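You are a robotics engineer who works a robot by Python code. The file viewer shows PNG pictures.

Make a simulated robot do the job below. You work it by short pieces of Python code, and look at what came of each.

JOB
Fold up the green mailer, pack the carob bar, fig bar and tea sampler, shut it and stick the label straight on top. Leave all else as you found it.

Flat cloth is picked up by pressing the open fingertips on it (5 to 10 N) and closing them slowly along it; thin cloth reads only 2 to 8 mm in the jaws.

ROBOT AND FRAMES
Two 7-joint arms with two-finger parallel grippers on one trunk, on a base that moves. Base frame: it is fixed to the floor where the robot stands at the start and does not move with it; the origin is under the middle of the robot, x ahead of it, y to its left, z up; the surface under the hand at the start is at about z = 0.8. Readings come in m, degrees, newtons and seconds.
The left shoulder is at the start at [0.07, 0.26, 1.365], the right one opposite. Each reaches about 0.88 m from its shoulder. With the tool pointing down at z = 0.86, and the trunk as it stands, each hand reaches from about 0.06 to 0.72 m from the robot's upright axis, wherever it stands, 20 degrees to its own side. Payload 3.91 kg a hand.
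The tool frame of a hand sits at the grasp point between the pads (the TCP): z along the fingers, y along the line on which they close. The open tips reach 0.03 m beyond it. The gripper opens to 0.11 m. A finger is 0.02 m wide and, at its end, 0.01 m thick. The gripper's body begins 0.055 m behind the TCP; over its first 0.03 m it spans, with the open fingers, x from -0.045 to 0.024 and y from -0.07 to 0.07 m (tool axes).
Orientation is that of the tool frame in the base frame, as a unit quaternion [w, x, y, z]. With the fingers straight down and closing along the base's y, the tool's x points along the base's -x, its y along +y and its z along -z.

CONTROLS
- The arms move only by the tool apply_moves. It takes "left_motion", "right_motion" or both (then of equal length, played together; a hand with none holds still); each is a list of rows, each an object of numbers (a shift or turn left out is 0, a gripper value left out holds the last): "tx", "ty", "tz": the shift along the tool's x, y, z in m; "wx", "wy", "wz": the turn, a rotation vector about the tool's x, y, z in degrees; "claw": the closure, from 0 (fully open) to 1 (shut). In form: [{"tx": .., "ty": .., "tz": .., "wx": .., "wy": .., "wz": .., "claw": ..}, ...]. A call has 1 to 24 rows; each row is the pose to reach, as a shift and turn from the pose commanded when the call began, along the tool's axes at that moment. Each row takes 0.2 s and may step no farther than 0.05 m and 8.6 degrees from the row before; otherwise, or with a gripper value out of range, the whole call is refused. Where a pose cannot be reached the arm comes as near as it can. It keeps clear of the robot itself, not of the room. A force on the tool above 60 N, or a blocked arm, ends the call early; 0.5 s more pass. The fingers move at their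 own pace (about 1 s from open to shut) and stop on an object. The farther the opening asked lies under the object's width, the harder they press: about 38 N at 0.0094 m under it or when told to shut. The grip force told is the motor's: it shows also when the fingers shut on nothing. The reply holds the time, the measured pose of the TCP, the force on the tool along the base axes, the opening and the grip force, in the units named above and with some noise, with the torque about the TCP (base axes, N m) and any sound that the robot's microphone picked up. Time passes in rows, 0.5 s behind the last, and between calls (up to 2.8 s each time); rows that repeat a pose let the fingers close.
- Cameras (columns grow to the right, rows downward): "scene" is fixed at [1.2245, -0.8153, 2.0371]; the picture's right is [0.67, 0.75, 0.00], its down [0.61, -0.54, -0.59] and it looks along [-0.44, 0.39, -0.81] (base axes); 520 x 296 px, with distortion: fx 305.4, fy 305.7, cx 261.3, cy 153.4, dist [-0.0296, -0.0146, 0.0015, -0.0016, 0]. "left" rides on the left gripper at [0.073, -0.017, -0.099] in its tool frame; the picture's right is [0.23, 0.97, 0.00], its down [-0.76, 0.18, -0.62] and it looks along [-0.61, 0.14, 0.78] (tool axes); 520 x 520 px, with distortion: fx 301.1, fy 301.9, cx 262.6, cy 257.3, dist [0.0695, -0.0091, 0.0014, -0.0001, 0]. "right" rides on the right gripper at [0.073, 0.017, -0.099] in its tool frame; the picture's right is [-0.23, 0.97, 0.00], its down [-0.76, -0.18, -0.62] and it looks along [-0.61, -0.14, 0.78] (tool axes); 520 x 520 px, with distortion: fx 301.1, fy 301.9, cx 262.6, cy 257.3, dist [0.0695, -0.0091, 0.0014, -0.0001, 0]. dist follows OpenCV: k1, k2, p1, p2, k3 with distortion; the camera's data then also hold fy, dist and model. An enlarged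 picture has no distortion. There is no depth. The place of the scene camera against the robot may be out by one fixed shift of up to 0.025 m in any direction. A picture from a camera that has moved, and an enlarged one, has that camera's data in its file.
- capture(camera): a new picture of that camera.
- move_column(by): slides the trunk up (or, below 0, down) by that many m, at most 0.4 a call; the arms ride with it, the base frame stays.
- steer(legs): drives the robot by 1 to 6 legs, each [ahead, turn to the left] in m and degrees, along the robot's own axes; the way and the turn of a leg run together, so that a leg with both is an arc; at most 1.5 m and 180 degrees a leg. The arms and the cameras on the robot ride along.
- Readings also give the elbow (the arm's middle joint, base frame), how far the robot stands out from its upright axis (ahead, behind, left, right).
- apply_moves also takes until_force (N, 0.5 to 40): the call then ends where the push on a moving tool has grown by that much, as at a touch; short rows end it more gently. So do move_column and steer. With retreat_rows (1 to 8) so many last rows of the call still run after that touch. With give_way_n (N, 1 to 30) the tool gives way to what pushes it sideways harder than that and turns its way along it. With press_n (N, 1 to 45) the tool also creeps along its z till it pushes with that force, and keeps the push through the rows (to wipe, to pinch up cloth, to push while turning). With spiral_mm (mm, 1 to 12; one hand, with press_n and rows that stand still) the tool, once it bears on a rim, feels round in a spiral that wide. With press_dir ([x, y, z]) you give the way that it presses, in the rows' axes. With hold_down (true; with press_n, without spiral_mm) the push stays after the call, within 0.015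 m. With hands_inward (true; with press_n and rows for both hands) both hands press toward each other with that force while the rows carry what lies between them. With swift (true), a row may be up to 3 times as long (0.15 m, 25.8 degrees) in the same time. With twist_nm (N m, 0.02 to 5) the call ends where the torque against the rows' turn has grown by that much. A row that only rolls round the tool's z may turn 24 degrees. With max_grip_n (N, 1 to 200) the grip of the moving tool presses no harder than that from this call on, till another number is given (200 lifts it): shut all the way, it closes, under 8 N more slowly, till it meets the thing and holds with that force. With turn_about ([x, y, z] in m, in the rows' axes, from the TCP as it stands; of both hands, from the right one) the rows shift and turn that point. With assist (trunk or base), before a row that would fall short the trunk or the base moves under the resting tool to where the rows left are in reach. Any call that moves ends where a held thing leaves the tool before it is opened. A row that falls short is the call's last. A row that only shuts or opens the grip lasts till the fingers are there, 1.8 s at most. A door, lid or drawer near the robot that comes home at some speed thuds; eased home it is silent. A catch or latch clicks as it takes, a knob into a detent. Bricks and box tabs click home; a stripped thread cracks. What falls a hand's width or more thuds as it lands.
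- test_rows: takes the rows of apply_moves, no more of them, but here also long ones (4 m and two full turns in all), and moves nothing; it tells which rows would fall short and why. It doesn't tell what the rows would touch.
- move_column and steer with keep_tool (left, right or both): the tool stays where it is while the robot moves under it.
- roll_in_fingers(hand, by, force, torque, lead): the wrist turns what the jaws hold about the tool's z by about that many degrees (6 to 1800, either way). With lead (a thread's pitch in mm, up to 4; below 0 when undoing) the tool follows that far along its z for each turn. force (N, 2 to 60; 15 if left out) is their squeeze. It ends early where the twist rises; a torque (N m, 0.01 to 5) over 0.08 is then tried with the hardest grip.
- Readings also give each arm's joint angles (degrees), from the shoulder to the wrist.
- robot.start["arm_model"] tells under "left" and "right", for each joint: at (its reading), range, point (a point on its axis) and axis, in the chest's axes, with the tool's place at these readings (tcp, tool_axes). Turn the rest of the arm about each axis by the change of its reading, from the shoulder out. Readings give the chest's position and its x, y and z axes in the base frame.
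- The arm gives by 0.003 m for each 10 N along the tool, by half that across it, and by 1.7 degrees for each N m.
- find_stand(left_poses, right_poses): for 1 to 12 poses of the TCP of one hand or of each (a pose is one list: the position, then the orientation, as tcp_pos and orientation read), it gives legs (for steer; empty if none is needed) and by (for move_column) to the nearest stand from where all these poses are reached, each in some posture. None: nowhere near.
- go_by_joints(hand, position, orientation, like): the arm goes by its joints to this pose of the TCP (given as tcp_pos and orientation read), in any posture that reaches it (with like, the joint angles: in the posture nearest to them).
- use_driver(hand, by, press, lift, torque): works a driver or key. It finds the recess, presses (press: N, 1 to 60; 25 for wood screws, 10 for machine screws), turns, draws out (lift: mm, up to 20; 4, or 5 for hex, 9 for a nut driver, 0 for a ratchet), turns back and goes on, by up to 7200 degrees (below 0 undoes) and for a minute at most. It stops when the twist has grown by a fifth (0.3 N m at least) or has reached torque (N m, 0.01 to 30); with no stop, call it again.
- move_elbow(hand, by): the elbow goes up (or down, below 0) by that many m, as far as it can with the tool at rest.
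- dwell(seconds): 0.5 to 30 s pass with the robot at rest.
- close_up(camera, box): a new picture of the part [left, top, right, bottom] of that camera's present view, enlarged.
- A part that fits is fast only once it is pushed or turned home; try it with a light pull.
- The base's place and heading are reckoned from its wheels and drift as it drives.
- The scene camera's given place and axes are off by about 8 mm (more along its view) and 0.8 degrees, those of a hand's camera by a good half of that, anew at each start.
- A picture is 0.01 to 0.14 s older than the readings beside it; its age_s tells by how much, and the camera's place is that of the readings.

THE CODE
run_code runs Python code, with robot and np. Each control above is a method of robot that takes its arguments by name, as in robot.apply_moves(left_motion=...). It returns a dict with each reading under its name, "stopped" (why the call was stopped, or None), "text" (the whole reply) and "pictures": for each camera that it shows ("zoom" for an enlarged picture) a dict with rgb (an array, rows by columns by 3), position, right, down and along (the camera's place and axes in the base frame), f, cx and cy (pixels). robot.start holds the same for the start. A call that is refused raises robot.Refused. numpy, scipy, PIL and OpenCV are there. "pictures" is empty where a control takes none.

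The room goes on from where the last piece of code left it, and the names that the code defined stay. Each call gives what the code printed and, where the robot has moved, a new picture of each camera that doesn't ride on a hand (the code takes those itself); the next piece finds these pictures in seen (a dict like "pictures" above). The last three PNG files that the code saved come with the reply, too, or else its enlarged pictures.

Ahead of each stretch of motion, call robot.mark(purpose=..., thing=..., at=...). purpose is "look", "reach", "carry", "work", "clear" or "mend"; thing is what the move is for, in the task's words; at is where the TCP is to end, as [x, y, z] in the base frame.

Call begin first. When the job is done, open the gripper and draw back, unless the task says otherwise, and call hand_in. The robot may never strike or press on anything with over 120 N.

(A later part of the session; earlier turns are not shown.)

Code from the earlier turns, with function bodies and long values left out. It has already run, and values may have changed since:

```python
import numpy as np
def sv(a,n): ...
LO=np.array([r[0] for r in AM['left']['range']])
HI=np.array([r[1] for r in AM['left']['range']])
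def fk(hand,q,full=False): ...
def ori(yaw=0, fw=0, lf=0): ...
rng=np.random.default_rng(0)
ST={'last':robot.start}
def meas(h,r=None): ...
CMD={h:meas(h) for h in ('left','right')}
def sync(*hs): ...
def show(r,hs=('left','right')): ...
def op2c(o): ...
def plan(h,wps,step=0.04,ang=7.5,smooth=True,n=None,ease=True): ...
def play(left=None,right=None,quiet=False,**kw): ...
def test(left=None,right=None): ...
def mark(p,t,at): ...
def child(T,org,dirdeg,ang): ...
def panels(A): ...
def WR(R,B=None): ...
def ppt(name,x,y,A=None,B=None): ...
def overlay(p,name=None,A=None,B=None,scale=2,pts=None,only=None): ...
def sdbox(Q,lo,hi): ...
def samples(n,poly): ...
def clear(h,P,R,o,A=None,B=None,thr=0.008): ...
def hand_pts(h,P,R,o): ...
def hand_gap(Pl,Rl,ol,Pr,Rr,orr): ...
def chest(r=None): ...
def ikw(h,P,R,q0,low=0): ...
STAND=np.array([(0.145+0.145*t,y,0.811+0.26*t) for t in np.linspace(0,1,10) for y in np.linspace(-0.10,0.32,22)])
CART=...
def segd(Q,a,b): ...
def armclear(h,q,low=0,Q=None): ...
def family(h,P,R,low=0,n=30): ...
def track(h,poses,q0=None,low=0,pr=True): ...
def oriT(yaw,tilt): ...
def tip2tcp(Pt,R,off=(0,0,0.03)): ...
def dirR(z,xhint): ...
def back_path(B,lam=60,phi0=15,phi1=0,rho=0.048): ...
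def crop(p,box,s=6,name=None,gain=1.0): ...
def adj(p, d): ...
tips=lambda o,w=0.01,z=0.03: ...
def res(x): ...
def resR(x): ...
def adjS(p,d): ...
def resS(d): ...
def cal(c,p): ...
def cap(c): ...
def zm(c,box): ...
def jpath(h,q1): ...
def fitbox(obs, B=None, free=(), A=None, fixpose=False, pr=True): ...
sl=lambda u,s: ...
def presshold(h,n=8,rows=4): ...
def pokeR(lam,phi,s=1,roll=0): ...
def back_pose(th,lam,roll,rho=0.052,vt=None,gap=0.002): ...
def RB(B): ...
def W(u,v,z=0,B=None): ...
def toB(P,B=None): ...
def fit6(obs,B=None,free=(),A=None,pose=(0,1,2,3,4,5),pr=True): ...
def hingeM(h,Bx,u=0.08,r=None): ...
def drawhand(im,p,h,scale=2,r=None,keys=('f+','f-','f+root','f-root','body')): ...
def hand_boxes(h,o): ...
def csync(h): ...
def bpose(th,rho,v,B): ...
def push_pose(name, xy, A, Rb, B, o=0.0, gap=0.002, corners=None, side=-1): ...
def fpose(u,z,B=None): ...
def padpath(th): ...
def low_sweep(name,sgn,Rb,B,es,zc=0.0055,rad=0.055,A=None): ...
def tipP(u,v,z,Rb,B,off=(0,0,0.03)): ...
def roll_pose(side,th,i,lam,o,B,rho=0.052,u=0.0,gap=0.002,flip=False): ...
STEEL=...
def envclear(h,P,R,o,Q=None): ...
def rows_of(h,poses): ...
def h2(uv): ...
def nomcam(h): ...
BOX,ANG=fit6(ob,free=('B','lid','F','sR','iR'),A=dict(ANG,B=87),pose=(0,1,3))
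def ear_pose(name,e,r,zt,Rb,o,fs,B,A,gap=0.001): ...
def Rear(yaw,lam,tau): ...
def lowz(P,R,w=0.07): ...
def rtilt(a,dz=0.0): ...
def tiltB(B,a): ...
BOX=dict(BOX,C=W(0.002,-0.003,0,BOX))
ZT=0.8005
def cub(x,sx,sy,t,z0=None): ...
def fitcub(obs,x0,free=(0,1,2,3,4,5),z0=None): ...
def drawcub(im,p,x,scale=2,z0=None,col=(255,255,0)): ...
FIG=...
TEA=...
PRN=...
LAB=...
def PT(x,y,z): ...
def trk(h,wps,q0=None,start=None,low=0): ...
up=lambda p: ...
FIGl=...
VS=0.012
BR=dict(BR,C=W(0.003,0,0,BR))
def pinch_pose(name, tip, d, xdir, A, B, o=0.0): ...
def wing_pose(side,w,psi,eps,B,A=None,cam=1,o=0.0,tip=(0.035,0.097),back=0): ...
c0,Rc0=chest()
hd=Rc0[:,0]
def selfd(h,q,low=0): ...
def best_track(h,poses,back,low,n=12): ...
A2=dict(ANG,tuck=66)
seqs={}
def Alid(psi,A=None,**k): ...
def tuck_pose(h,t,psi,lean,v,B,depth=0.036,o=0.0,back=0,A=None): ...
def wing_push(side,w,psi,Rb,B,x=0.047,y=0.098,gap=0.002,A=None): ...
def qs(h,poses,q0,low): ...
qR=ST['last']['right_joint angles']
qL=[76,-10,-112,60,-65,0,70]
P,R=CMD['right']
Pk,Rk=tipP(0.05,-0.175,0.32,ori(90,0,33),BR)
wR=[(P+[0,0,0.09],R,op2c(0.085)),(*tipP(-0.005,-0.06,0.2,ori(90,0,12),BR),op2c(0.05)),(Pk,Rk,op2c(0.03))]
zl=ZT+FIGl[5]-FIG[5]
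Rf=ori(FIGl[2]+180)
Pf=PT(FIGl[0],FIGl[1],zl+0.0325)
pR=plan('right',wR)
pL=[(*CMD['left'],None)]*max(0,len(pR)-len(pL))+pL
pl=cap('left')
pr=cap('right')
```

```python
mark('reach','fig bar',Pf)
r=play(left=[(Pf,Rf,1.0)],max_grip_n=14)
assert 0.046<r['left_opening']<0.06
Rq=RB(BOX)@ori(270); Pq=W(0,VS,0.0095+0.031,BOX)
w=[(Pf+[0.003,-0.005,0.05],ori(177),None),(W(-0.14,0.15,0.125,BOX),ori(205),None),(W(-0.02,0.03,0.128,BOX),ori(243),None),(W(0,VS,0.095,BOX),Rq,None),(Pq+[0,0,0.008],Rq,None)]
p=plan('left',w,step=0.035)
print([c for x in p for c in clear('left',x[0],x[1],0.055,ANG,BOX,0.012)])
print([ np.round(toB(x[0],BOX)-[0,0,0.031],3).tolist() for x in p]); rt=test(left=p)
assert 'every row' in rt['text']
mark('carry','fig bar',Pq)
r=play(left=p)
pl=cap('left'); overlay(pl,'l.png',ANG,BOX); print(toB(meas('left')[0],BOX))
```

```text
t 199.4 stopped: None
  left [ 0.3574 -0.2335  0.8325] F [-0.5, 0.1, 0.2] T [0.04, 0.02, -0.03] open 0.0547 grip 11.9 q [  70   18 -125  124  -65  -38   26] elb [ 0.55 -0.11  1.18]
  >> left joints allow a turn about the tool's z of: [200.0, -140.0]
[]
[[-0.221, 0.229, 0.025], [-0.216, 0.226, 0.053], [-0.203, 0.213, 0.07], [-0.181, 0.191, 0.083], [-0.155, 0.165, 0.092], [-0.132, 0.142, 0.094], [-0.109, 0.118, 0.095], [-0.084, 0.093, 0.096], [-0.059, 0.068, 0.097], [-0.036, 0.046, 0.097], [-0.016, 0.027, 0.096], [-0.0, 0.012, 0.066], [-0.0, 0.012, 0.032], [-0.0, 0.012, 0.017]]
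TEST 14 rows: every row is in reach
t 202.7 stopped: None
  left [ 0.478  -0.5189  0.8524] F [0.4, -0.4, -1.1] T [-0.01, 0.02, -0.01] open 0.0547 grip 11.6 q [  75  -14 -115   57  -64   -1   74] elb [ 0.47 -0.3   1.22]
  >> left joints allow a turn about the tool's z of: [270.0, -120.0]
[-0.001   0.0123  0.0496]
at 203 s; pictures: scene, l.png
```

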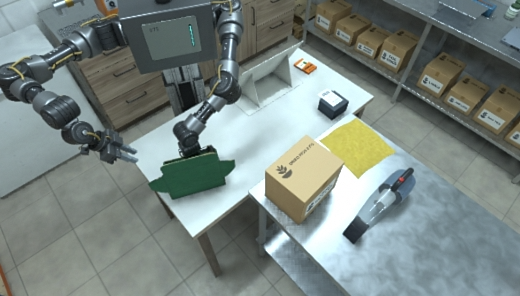

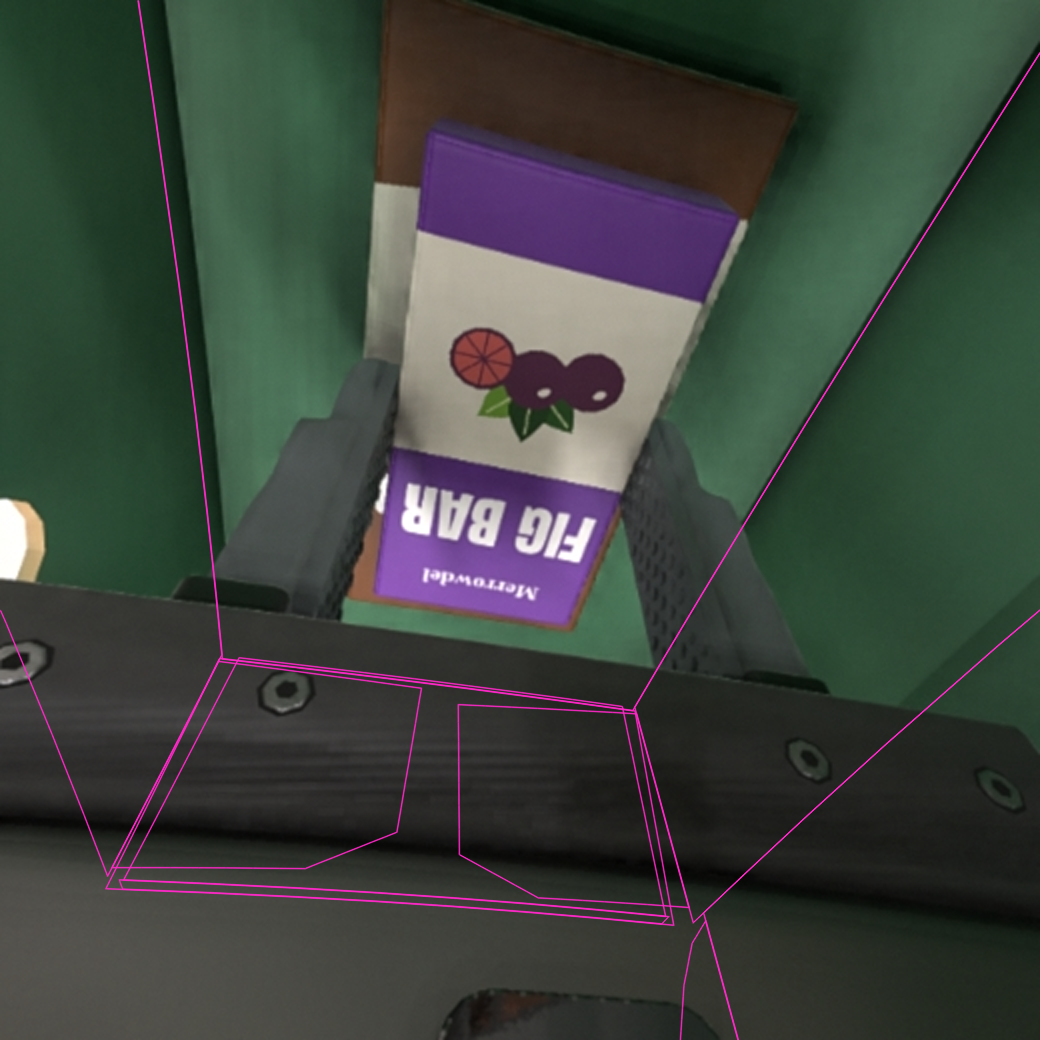

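```python
r=play(left=[(Pq+[0,0,d],Rq,None) for d in (0.004,0.001,-0.002,-0.004)],until_force=2.5)
print(toB(meas('left')[0],BOX)); sync('left'); P,R=CMD['left']
mark('clear','fig bar',P+[0,0,0.1])
r=play(left=[(P,R,op2c(0.07))],max_grip_n=200,quiet=True); sync('left'); P,R=CMD['left']
Rt=ori(TEA[2])
wT=[(P+[0,0,0.09],R,op2c(0.07)),(PT(0.50,-0.36,0.985),ori(258),None),(PT(0.53,-0.05,1.0),ori(290),op2c(0.09)),(PT(0.49,0.24,1.0),ori(325),None),(PT(0.37,0.42,0.96),ori(352),op2c(0.108)),(PT(TEA[0],TEA[1],0.895),Rt,op2c(0.108))]
pT=plan('left',wT,step=0.046)
q=np.array(ST['last']['left_joint angles'])
for x in pT[::2]+pT[-1:]:
    q,e,el=ikw('left',x[0],x[1],q); print(np.round(x[0],2),np.round(q).astype(int),'elb',np.round(el,2),'arm %.3f'%armclear('left',q),envclear('left',x[0],x[1],0.1,np.vstack([STAND,CART])))
test(left=pT)
```

```text
t 203.7 stopped: stopped in row 3 (left hand): the force on the tool changed by as much as was asked; the commanded pose now lies on the row's line, as far along as the tool got
  left [ 0.4819 -0.5199  0.8483] F [0.2, -0.2, 1.1] T [0.03, 0.07, 0.0] open 0.0547 grip 11.5 q [  75  -14 -115   56  -64   -1   73] elb [ 0.47 -0.31  1.22]
  >> left joints allow a turn about the tool's z of: [270.0, -120.0] | stopped in row 3 (left hand): the force on the tool changed by as much as was asked; the commanded pose now lies on the row's line, as far along as the tool got
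[0.003  0.0129 0.0455]
[ 0.48 -0.52  0.88] [  78  -12 -113   61  -67   -2   76] elb [ 0.48 -0.3   1.24] arm 0.167 body 197
[ 0.48 -0.52  0.94] [  84  -10 -107   70  -73    0   81] elb [ 0.5  -0.29  1.28] arm 0.181 f+ 207
[ 0.49 -0.46  0.97] [  86    1 -103   87  -77   -3   92] elb [ 0.54 -0.24  1.29] arm 0.184 f+ 179
[ 0.5  -0.37  0.98] [  87   15 -101  105  -79   -6  100] elb [ 0.57 -0.15  1.3 ] arm 0.186 f+ 167
[ 0.51 -0.29  0.99] [  87   27 -101  116  -80   -8  107] elb [ 0.58 -0.07  1.3 ] arm 0.187 f+ 162
[ 0.52 -0.22  1.  ] [  88   39 -101  123  -80   -9  109] elb [0.57 0.01 1.31] arm 0.188 f+ 156
[ 0.53 -0.14  1.  ] [  88   52 -102  127  -80   -9  108] elb [0.54 0.09 1.31] arm 0.189 f+ 151
[ 0.53 -0.06  1.  ] [  89   65 -103  128  -79   -9  104] elb [0.5  0.16 1.31] arm 0.189 f+ 149
[0.53 0.01 1.  ] [  89   78 -103  126  -79   -9   98] elb [0.44 0.22 1.32] arm 0.189 f+ 153
[0.52 0.09 1.  ] [  89   89 -103  122  -78   -7   91] elb [0.38 0.27 1.32] arm 0.188 cam 143
[0.51 0.17 1.  ] [  90   99 -103  115  -78   -6   84] elb [0.32 0.29 1.32] arm 0.176 cam 123
[0.49 0.24 1.  ] [  89  106 -103  106  -77   -4   77] elb [0.27 0.3  1.32] arm 0.160 cam 102
[0.46 0.32 0.99] [  89  112 -104   95  -75   -1   70] elb [0.24 0.31 1.32] arm 0.132 cam 70
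[0.42 0.39 0.98] [  88  116 -108   83  -71    3   64] elb [0.21 0.31 1.32] arm 0.100 cam 64
[0.37 0.42 0.96] [  90  120 -114   78  -67    5   64] elb [0.18 0.31 1.31] arm 0.078 house 63
[0.3  0.43 0.93] [  93  127 -120   79  -62    3   65] elb [0.13 0.3  1.3 ] arm 0.058 body 47
[0.25 0.43 0.9 ] [  96  132 -126   77  -59    2   64] elb [0.1  0.3  1.28] arm 0.061 body 43
[0.25 0.43 0.9 ] [  96  132 -126   77  -59    2   64] elb [0.1  0.3  1.28] arm 0.061 body 43
TEST 33 rows: every row is in reach
at 204 s; pictures: scene
```

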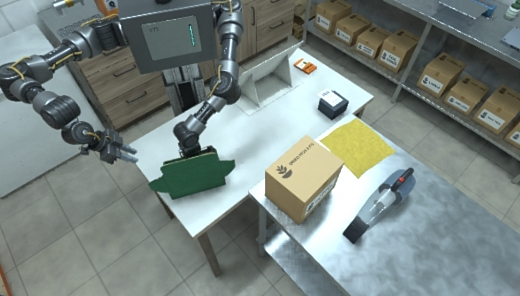

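```python
mark('reach','tea sampler',wT[-1][0])
r=play(left=pT[:22])
plab=cap('left'); sv(drawcub(drawcub(up(plab),plab,PRN),plab,LAB,col=(255,0,0)),'a.png')
q=np.array(r['left_joint angles']); print(min(armclear('left',(q:=ikw('left',x[0],x[1],q)[0])) for x in pT[22:]))
r=play(left=pT[22:])
pl=cap('left'); sv(drawcub(up(pl),pl,TEA),'l.png')
pr=cap('right'); overlay(pr,'r.png',ANG,BR)
```

```text
!! off by left [-0.0015 -0.0027  0.0036]
t 209.3 stopped: None
  left [0.4972 0.2009 1.0036] F [1.6, -0.4, -0.1] T [0.02, 0.07, -0.03] open 0.0896 grip 0.0 q [  94  103 -107  112  -78   -6   81] elb [0.29 0.3  1.32]
  >> left joints allow a turn about the tool's z of: [250.0, -90.0]
0.05799502015567634
  !! off by left [ 0.0007 -0.0014  0.0034]
t 212.0 stopped: None
  left [0.2515 0.4277 0.8984] F [-0.2, -0.3, -0.2] T [0.02, 0.0, -0.03] open 0.1054 grip 0.1 q [  89  129 -132   80  -48    8   71] elb [0.12 0.31 1.31]
  >> left joints allow a turn about the tool's z of: [290.0, -120.0]
at 212 s; pictures: scene, a.png, l.png, r.png
```

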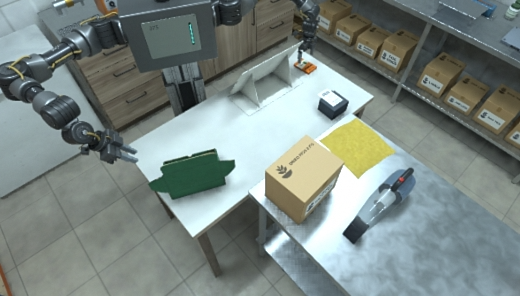

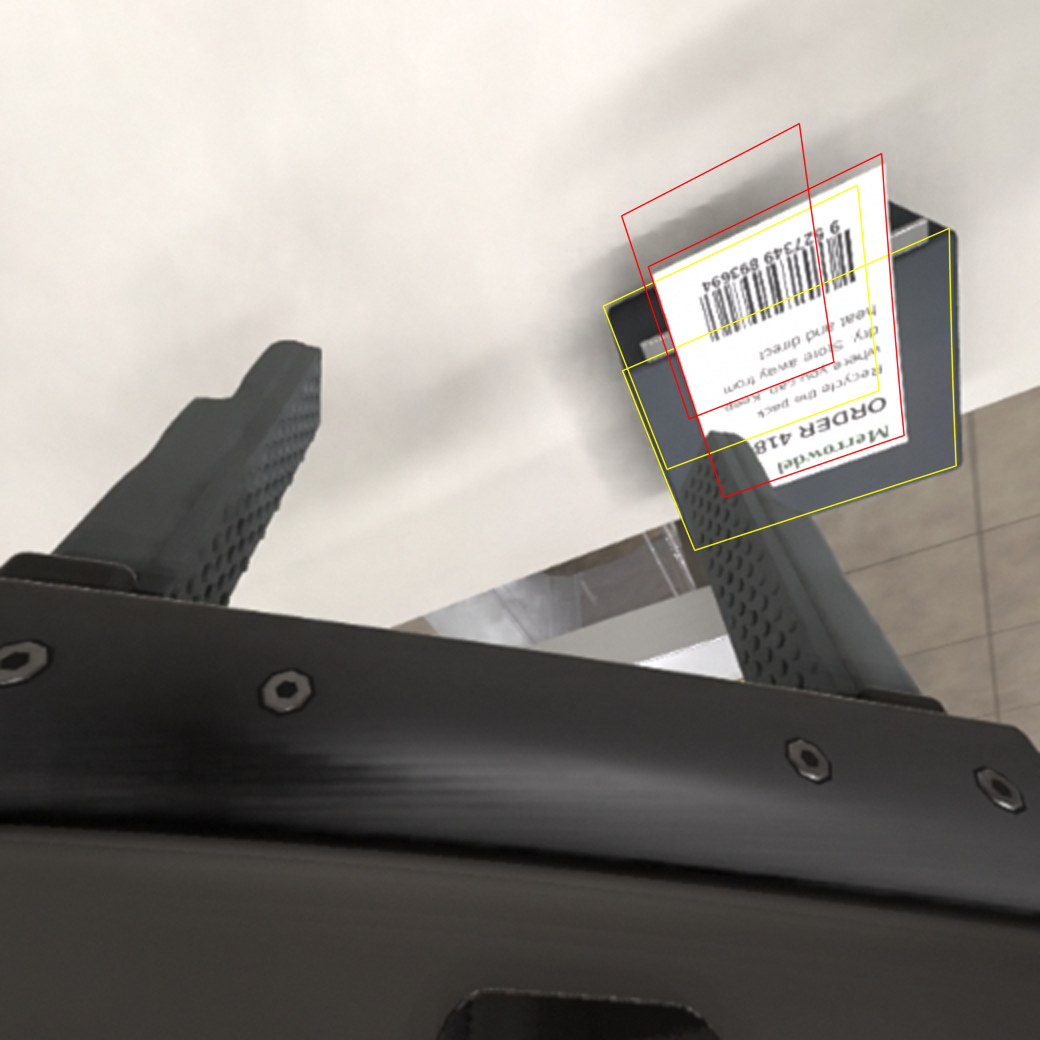

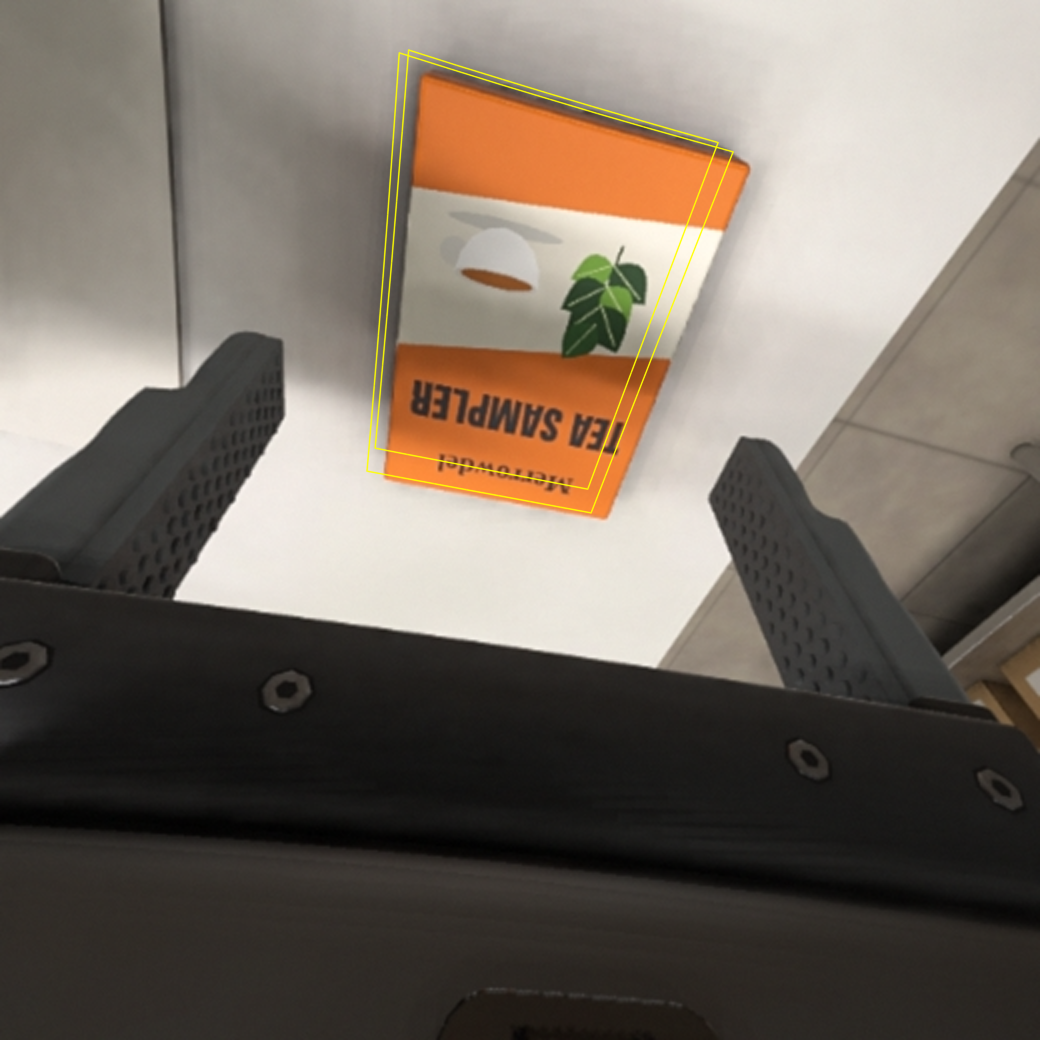

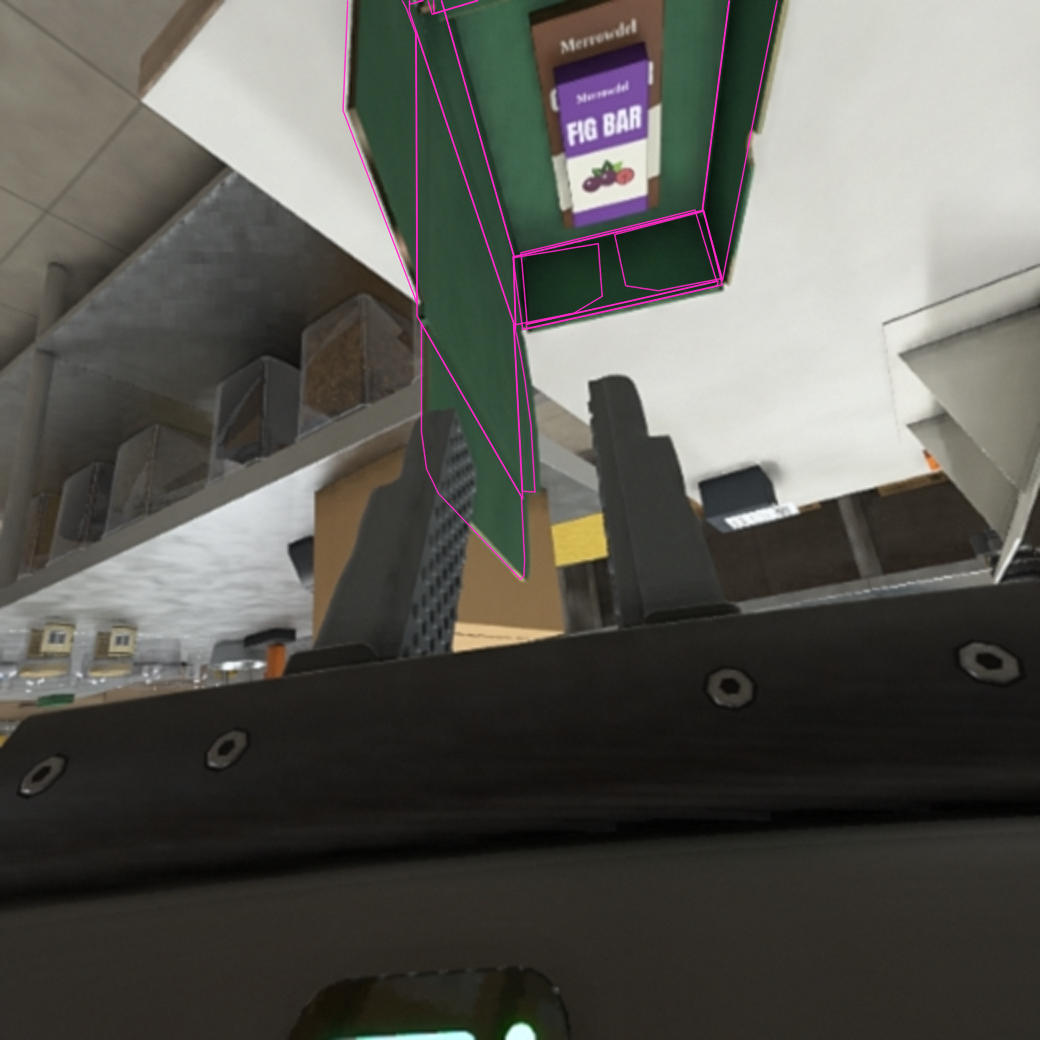

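```python
TEAl=fitcub([(pl,(-1,-1,1),(423,76)),(pl,(-1,1,1),(751,168)),(pl,(1,1,1),(607,519)),(pl,(1,-1,1),(384,478))],TEA,free=(0,1,2,5))
zt_=ZT+TEAl[5]-TEA[5]; Rt=ori(TEAl[2]); Pt=PT(TEAl[0],TEAl[1],max(zt_,0.8005)+0.033); print(Pt,envclear('left',Pt,Rt,0.105,STAND))
mark('reach','tea sampler',Pt)
r=play(left=plan('left',[(Pt+[0,0,0.025],Rt,op2c(0.105)),(Pt+[0,0,0.004],Rt,op2c(0.103))],step=0.025))
r=play(left=[(Pt,Rt,None)],until_force=4)
pl=cap('left'); sv(drawcub(up(pl),pl,TEAl),'l.png')
```

```text
[0.2528 0.4357 4.7591 0.1189 0.0836 0.0148] res [ 0.5 -0.4 -0.5 -0.3 -0.7  0.2  0.6  0.8]
[0.2528 0.4357 0.8335] body 53
t 213.5 stopped: None
  left [0.2521 0.4354 0.8403] F [-0.7, 0.2, 0.5] T [-0.02, 0.01, 0.06] open 0.1033 grip 0.0 q [ 103  127 -142   68  -48    7   65] elb [0.13 0.3  1.26]
  >> left joints allow a turn about the tool's z of: [240.0, -140.0]
t 214.2 stopped: None
  left [0.2517 0.4364 0.8352] F [0.4, -0.5, -0.3] T [-0.01, 0.0, 0.0] open 0.1033 grip 0.0 q [ 106  128 -142   67  -50    6   63] elb [0.13 0.3  1.25]
  >> left joints allow a turn about the tool's z of: [240.0, -140.0]
at 214 s; pictures: scene, l.png
```

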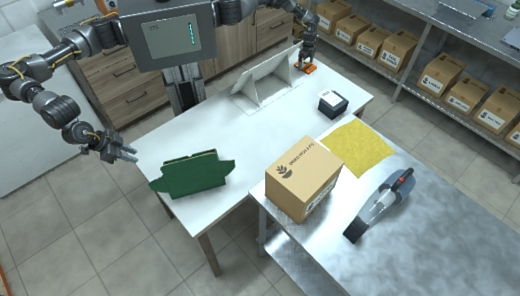

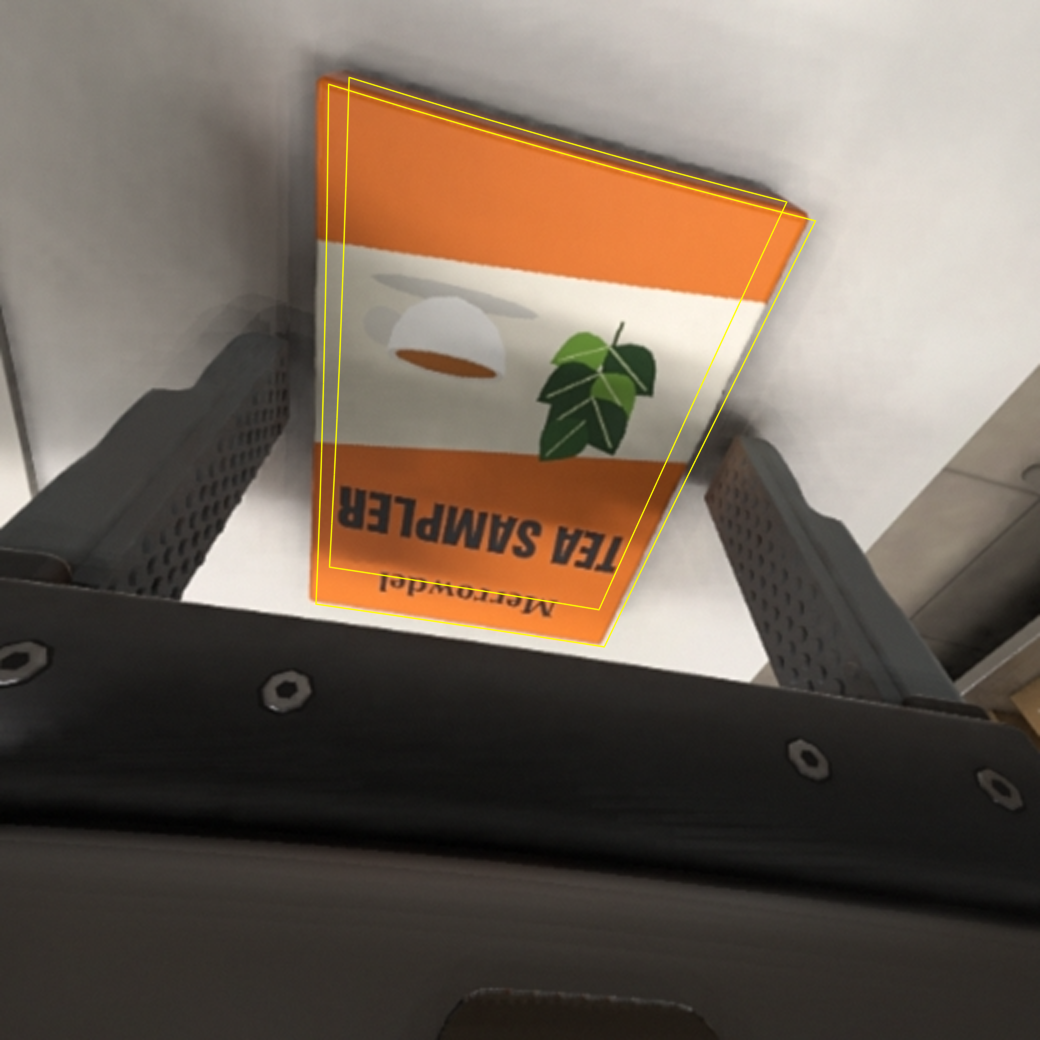

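```python
mark('reach','tea sampler',Pt)
r=play(left=[(Pt,Rt,1.0)],max_grip_n=14)
assert 0.076<r['left_opening']<0.09
Pq=W(0.002,VS,0.0605,BOX)
w=[(Pt+[0.01,0,0.05],Rt,None),(PT(0.37,0.425,0.955),ori(352),None),(PT(0.49,0.24,0.99),ori(325),None),(PT(0.53,-0.05,0.99),ori(290),None),(PT(0.49,-0.36,0.965),ori(256),None),(W(0,VS+0.015,0.14,BOX),Rq,None),(W(0.002,VS,0.105,BOX),Rq,None),(Pq+[0,0,0.009],Rq,None)]
p=plan('left',w,step=0.044)
q=np.array(ST['last']['left_joint angles']); print(min(armclear('left',(q:=ikw('left',x[0],x[1],q)[0])) for x in p))
print([c for x in p for c in clear('left',x[0],x[1],0.085,ANG,BOX,0.012)], [envclear('left',x[0],x[1],0.085,STAND) for x in p[:12]])
print([ np.round(toB(x[0],BOX)-[0,0,0.034],3).tolist() for x in p[-10:]]); rt=test(left=p)
assert 'every row' in rt['text']
mark('carry','tea sampler',Pq)
r=play(left=p)
pl=cap('left'); overlay(pl,'l.png',ANG,BOX); print(toB(meas('left')[0],BOX))
pr=cap('right'); overlay(pr,'r.png',ANG,BR)
```

```text
!! off by left [-0.0013  0.0006  0.0036]
t 216.5 stopped: None
  left [0.2515 0.4363 0.8371] F [0.4, -0.5, 0.4] T [-0.02, 0.0, -0.01] open 0.0831 grip 11.6 q [ 106  128 -142   66  -50    6   63] elb [0.13 0.3  1.25]
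  >> left joints allow a turn about the tool's z of: [240.0, -140.0]
0.06289840390582797
[] ['house 58', 'body 57', 'house 59', 'house 62', 'house 72', 'cam 73', 'cam 62', 'cam 63', 'cam 81', 'cam 97', 'cam 108', 'cam 120']
[[-0.082, 0.283, 0.142], [-0.073, 0.243, 0.137], [-0.063, 0.203, 0.133], [-0.051, 0.164, 0.128], [-0.035, 0.122, 0.124], [-0.019, 0.079, 0.12], [-0.005, 0.043, 0.112], [0.002, 0.019, 0.095], [0.002, 0.012, 0.052], [0.002, 0.012, 0.035]]
TEST 31 rows: every row is in reach
  !! off by left [-0.003   0.0004 -0.0004]
  !! off by left [ 0.0003 -0.0002  0.0033]
t 225.1 stopped: None
  left [ 0.4809 -0.5205  0.8756] F [-0.5, -0.1, 0.5] T [0.03, -0.01, 0.01] open 0.0831 grip 11.0 q [  79  -14 -117   60  -63    2   77] elb [ 0.48 -0.31  1.25]
  >> left joints allow a turn about the tool's z of: [270.0, -110.0]
[0.0023 0.012  0.0728]
at 225 s; pictures: scene, l.png, r.png
```

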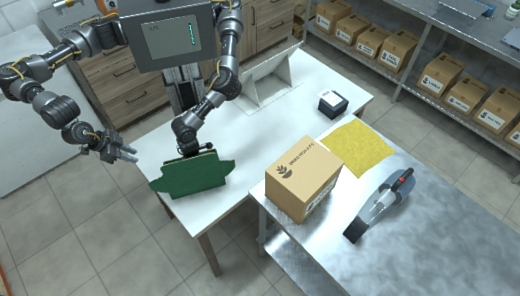

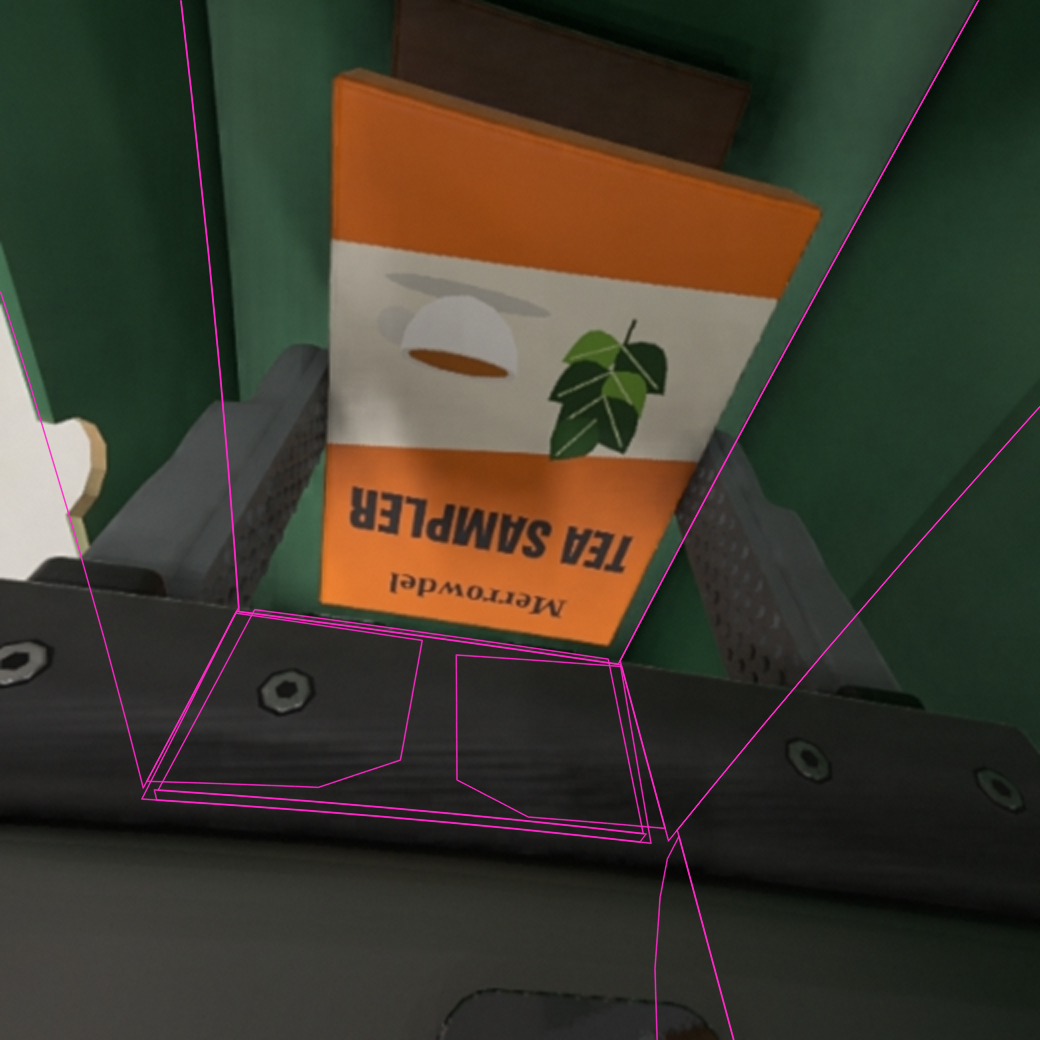

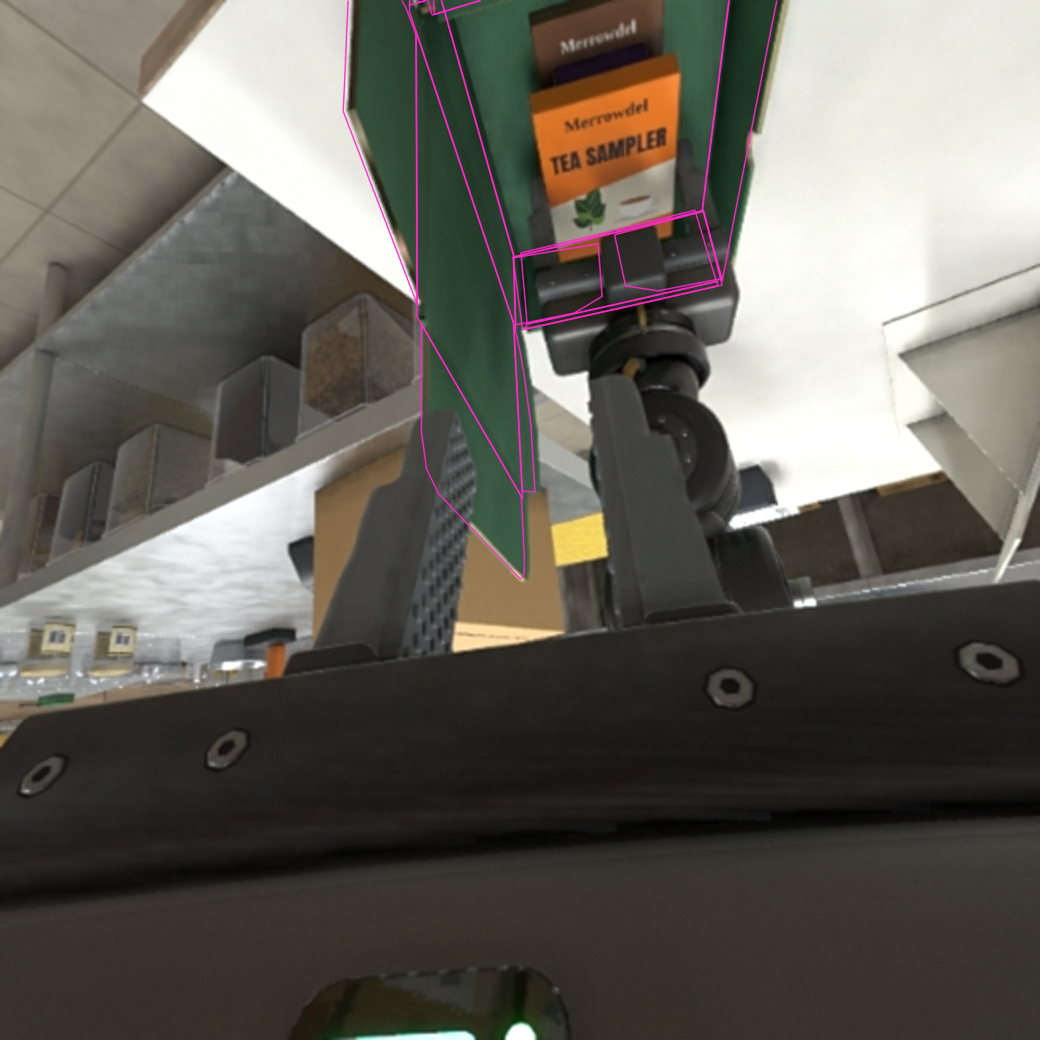

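```python
r=play(left=[(Pq+[0,0,d],Rq,None) for d in (0.004,0.001,-0.002,-0.004)],until_force=2.5)
print(toB(meas('left')[0],BOX)); sync('left'); P,R=CMD['left']
mark('clear','tea sampler',P+[0,0,0.1])
r=play(left=[(P,R,op2c(0.098))],max_grip_n=200,quiet=True); sync('left'); P,R=CMD['left']
PS=94
KW=[(-8,-90,-40),(10,-86,-40),(30,-78,-40),(50,-68,-40),(70,-56,-40),(90,-44,-40),(110,-32,-40),(122,-26,-40),(131,-22,-40)]
WL=[wing_push('L',w,PS,ori(y,0,l),BOX) for w,y,l in KW]
for (w,y,l),x in zip(KW,WL): print(w,np.round(toB(x[0],BOX),3),clear('left',x[0],x[1],0,Alid(PS,wL=max(w,0)),BOX,0.012),envclear('left',x[0],x[1],0,np.vstack([STEEL,CART])))
wa=[(P+[0,0,0.075],R,op2c(0.095)),(*tipP(0.005,0.12,0.145,ori(-90,0,-20),BOX),op2c(0.04)),(*tipP(0.05,0.2,0.168,ori(-90,0,-35),BOX),1.0),(*tipP(0.10,0.205,0.172,ori(-90,0,-40),BOX),1.0),WL[0]]
pa=plan('left',wa,step=0.035)
print([c for x in pa for c in clear('left',x[0],x[1],0.11*(1-x[2]),ANG,BOX,0.012)],[envclear('left',x[0],x[1],0,np.vstack([STEEL,CART])) for x in pa[-5:]])
TR=tuck_pose('right',0,PS,35,-0.035,BR,o=0.028); TRb=tuck_pose('right',0,PS,35,-0.035,BR,o=0.03,back=0.062)
pb=plan('right',[TRb,TR],step=0.025)
print([c for x in pb for c in clear('right',x[0],x[1],0.03,ANG,BR,0.012)])
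test(left=pa+WL)
test(right=pb)
```

```text
t 226.4 stopped: stopped in row 4 (left hand): the force on the tool changed by as much as was asked; the commanded pose now lies on the row's line, as far along as the tool got
  left [ 0.4808 -0.5186  0.8659] F [0.3, -0.6, 0.3] T [-0.01, 0.04, 0.0] open 0.0831 grip 11.2 q [  78  -14 -118   59  -63    2   77] elb [ 0.48 -0.31  1.24]
  >> left joints allow a turn about the tool's z of: [270.0, -120.0] | stopped in row 4 (left hand): the force on the tool changed by as much as was asked; the commanded pose now lies on the row's line, as far along as the tool got
[0.0015 0.0137 0.0631]
-8 [0.112 0.175 0.193] ['f-/wL 7', 'f-root/wL 2'] house 39
10 [0.098 0.179 0.194] ['f-/wL 2', 'f-root/wL -1'] house 52
30 [0.082 0.178 0.195] ['f+/wL 12', 'f-/wL 3', 'f-root/wL 5'] house 70
50 [0.066 0.171 0.196] ['f+/wL 10', 'f-/wL 2', 'f-root/wL 10'] house 88
70 [0.054 0.159 0.197] ['f+/wL 9', 'f-/wL 3'] house 99
90 [0.046 0.143 0.198] ['f+/wL 8', 'f-/wL 3'] house 111
110 [0.045 0.126 0.198] ['f+/wL 6', 'f-/wL 3'] house 120
122 [0.047 0.116 0.198] ['f+/wL 6', 'f-/wL 2'] wrist 121
131 [0.05  0.109 0.198] ['f+/wL 5', 'f-/wL 2'] wrist 121
['f-/wL 6', 'f-root/wL 9', 'f-/wL 8', 'f-root/wL 2'] ['house 93', 'house 56', 'house 31', 'house 35', 'house 39']
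[]
TEST 22 rows: every row is in reach
TEST 9 rows: every row is in reach
at 227 s; pictures: scene
```

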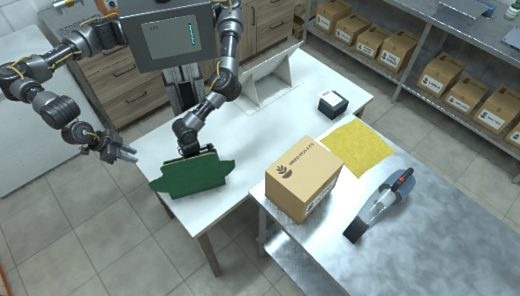

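```python
KW=[(-13,-90,-5,-40),(10,-86,-5,-40),(30,-78,-3,-40),(50,-68,0,-40),(70,-56,0,-40),(90,-44,0,-40),(110,-32,0,-40),(122,-26,0,-40),(131,-22,0,-40)]
WL=[wing_push('L',w,PS,ori(y,f,l),BOX) for w,y,f,l in KW]
wa=[(P+[0,0,0.075],R,op2c(0.095)),(*tipP(0.005,0.12,0.145,ori(-90,0,-20),BOX),op2c(0.04)),(*tipP(0.05,0.205,0.168,ori(-90,-2,-35),BOX),1.0),(*tipP(0.104,0.208,0.172,ori(-90,-4,-40),BOX),1.0),WL[0]]
pa=plan('left',wa,step=0.035)
print([c for x in pa for c in clear('left',x[0],x[1],0.11*(1-x[2]),ANG,BOX,0.012)],[envclear('left',x[0],x[1],0,np.vstack([STEEL,CART])) for x in pa[-5:]])
TRb=tuck_pose('right',0,PS,35,-0.035,BR,o=0.03,back=0.055)
pb=plan('right',[TRb],step=0.02); pb=[(*CMD['right'],None)]*(len(pa)-len(pb))+pb
print(min(hand_gap(a[0],a[1],0.05,b[0],b[1],0.03) for a,b in zip(pa,pb)))
mark('reach','green mailer: lid wings',WL[0][0])
r=play(left=pa,right=pb)
pl=cap('left'); overlay(pl,'l.png',ANG,BOX)
pr=cap('right'); overlay(pr,'r.png',ANG,BR)
```

```text
['f-/wL 12', 'f-root/wL 11', 'f-root/wL 10'] ['house 82', 'house 42', 'house 21', 'wrist 23', 'wrist 27']
0.14195215350980372
t 230.1 stopped: None
  left [ 0.6509 -0.4183  0.994 ] F [0.6, -1.1, -0.5] T [-0.02, -0.01, 0.04] open 0.0 grip 29.5 q [  82   23 -101   64  -48   32   49] elb [ 0.57 -0.09  1.27]
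  right [ 0.5374 -0.6504  1.1253] F [0.3, 1.2, -0.6] T [0.03, 0.03, -0.01] open 0.0304 grip 0.0 q [  97   30 -100   79  -57   32   59] elb [ 0.25 -0.83  1.37]
  >> left joints allow a turn about the tool's z of: [250.0, -150.0] | right joints allow a turn about the tool's z of: [120.0, -250.0]
at 230 s; pictures: scene, l.png, r.png
```

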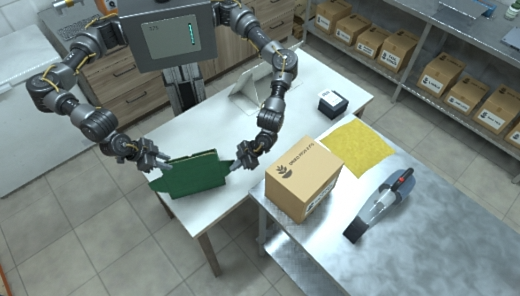

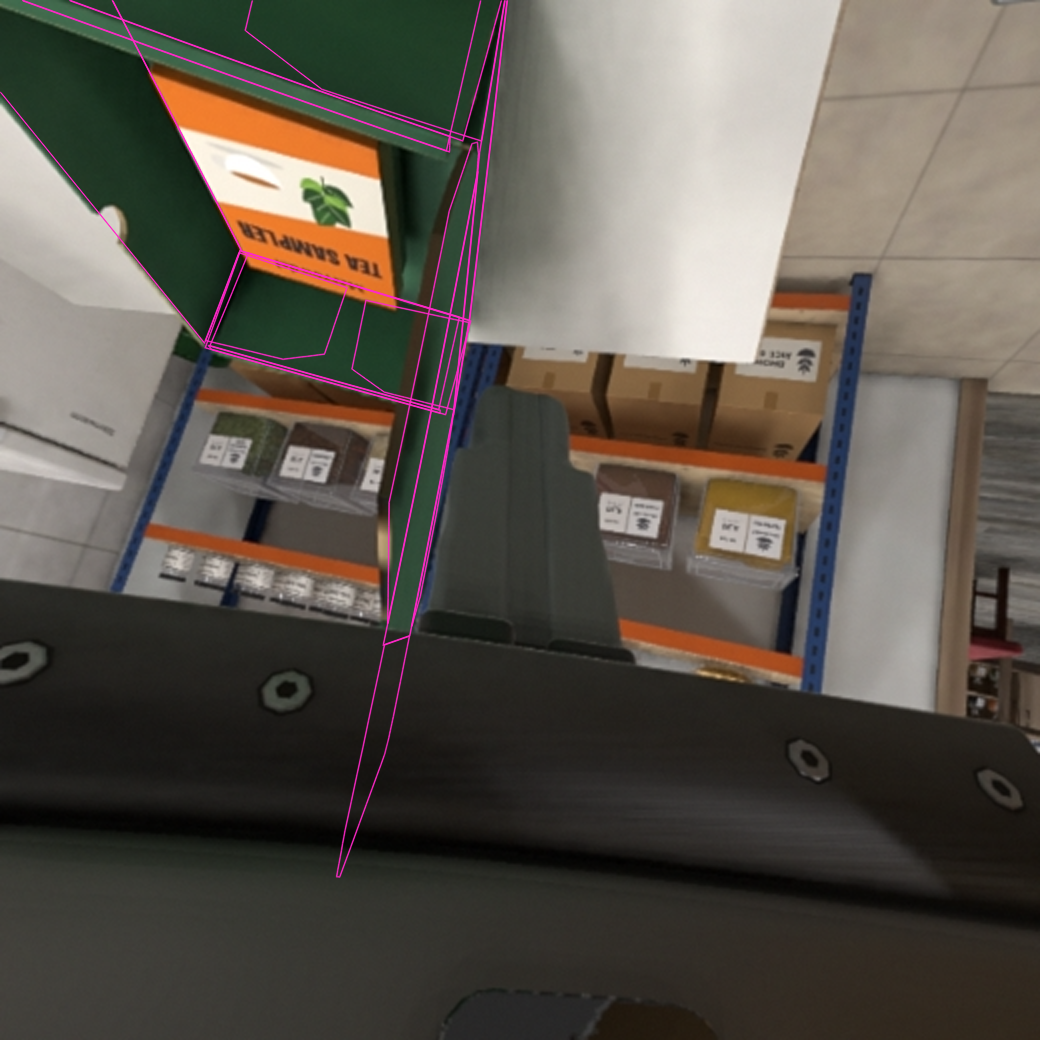

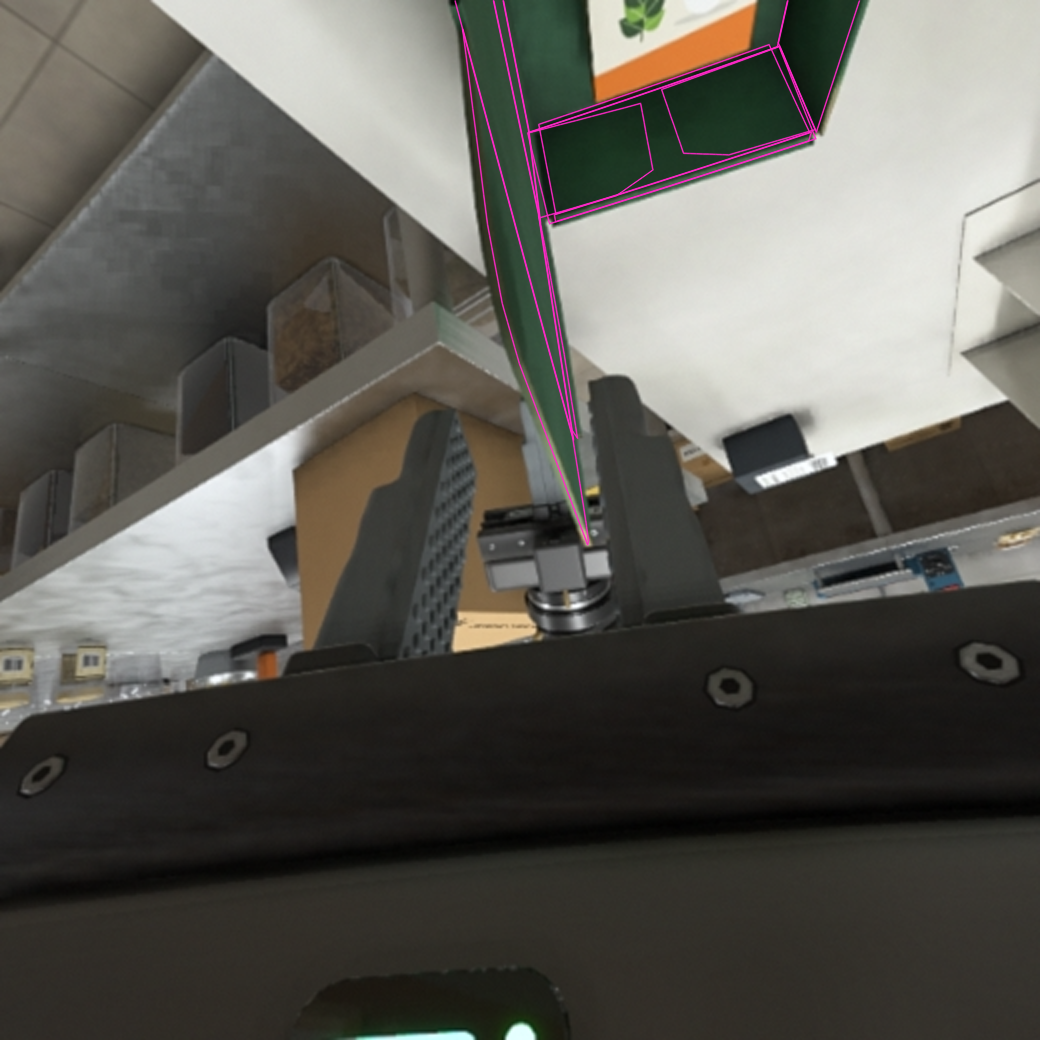

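```python
TR=tuck_pose('right',0,PS,35,-0.035,BR,o=0.024)
mark('reach','green mailer: lid flap',TR[0])
r=play(right=plan('right',[TR],step=0.022)+[(TR[0],TR[1],1.0)],max_grip_n=30)
assert r['right_opening']>0.001
mark('work','green mailer: left lid wing',WL[-1][0])
r=play(left=plan('left',WL[1:],step=0.014),until_force=12); show(r,['right'])
pl=cap('left'); overlay(pl,'l.png',Alid(PS,wL=131),BOX)
zb=zm('scene',[140,110,300,210]); overlay(zb,'s.png',Alid(PS,wL=131),BOX)
pr=cap('right'); overlay(pr,'r.png',Alid(PS,wL=131),BR)
```

```text
t 232.3 stopped: None
  right [ 0.5467 -0.6184  1.0809] F [0.6, 0.0, 0.2] T [0.06, 0.04, 0.03] open 0.0025 grip 38.1 q [  92   28 -100   78  -54   27   60] elb [ 0.27 -0.82  1.34]
  >> right joints allow a turn about the tool's z of: [120.0, -260.0]
t 237.9 stopped: None
  left [ 0.5629 -0.4499  1.0002] F [1.5, 2.6, -1.1] T [0.07, -0.02, 0.04] open 0.0 grip 29.3 q [ 72  27 -85  88 -52   6 126] elb [ 0.56 -0.06  1.23]
  >> left joints allow a turn about the tool's z of: [320.0, -50.0]
t 237.9 stopped: None
  right [ 0.5463 -0.6216  1.0807] F [-1.6, -3.9, 1.3] T [0.01, 0.03, 0.21] open 0.0022 grip 38.3 q [  93   27 -103   79  -51   28   61] elb [ 0.26 -0.82  1.34]
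  >> left joints allow a turn about the tool's z of: [320.0, -50.0]
at 238 s; pictures: scene, l.png, s.png, r.png
```

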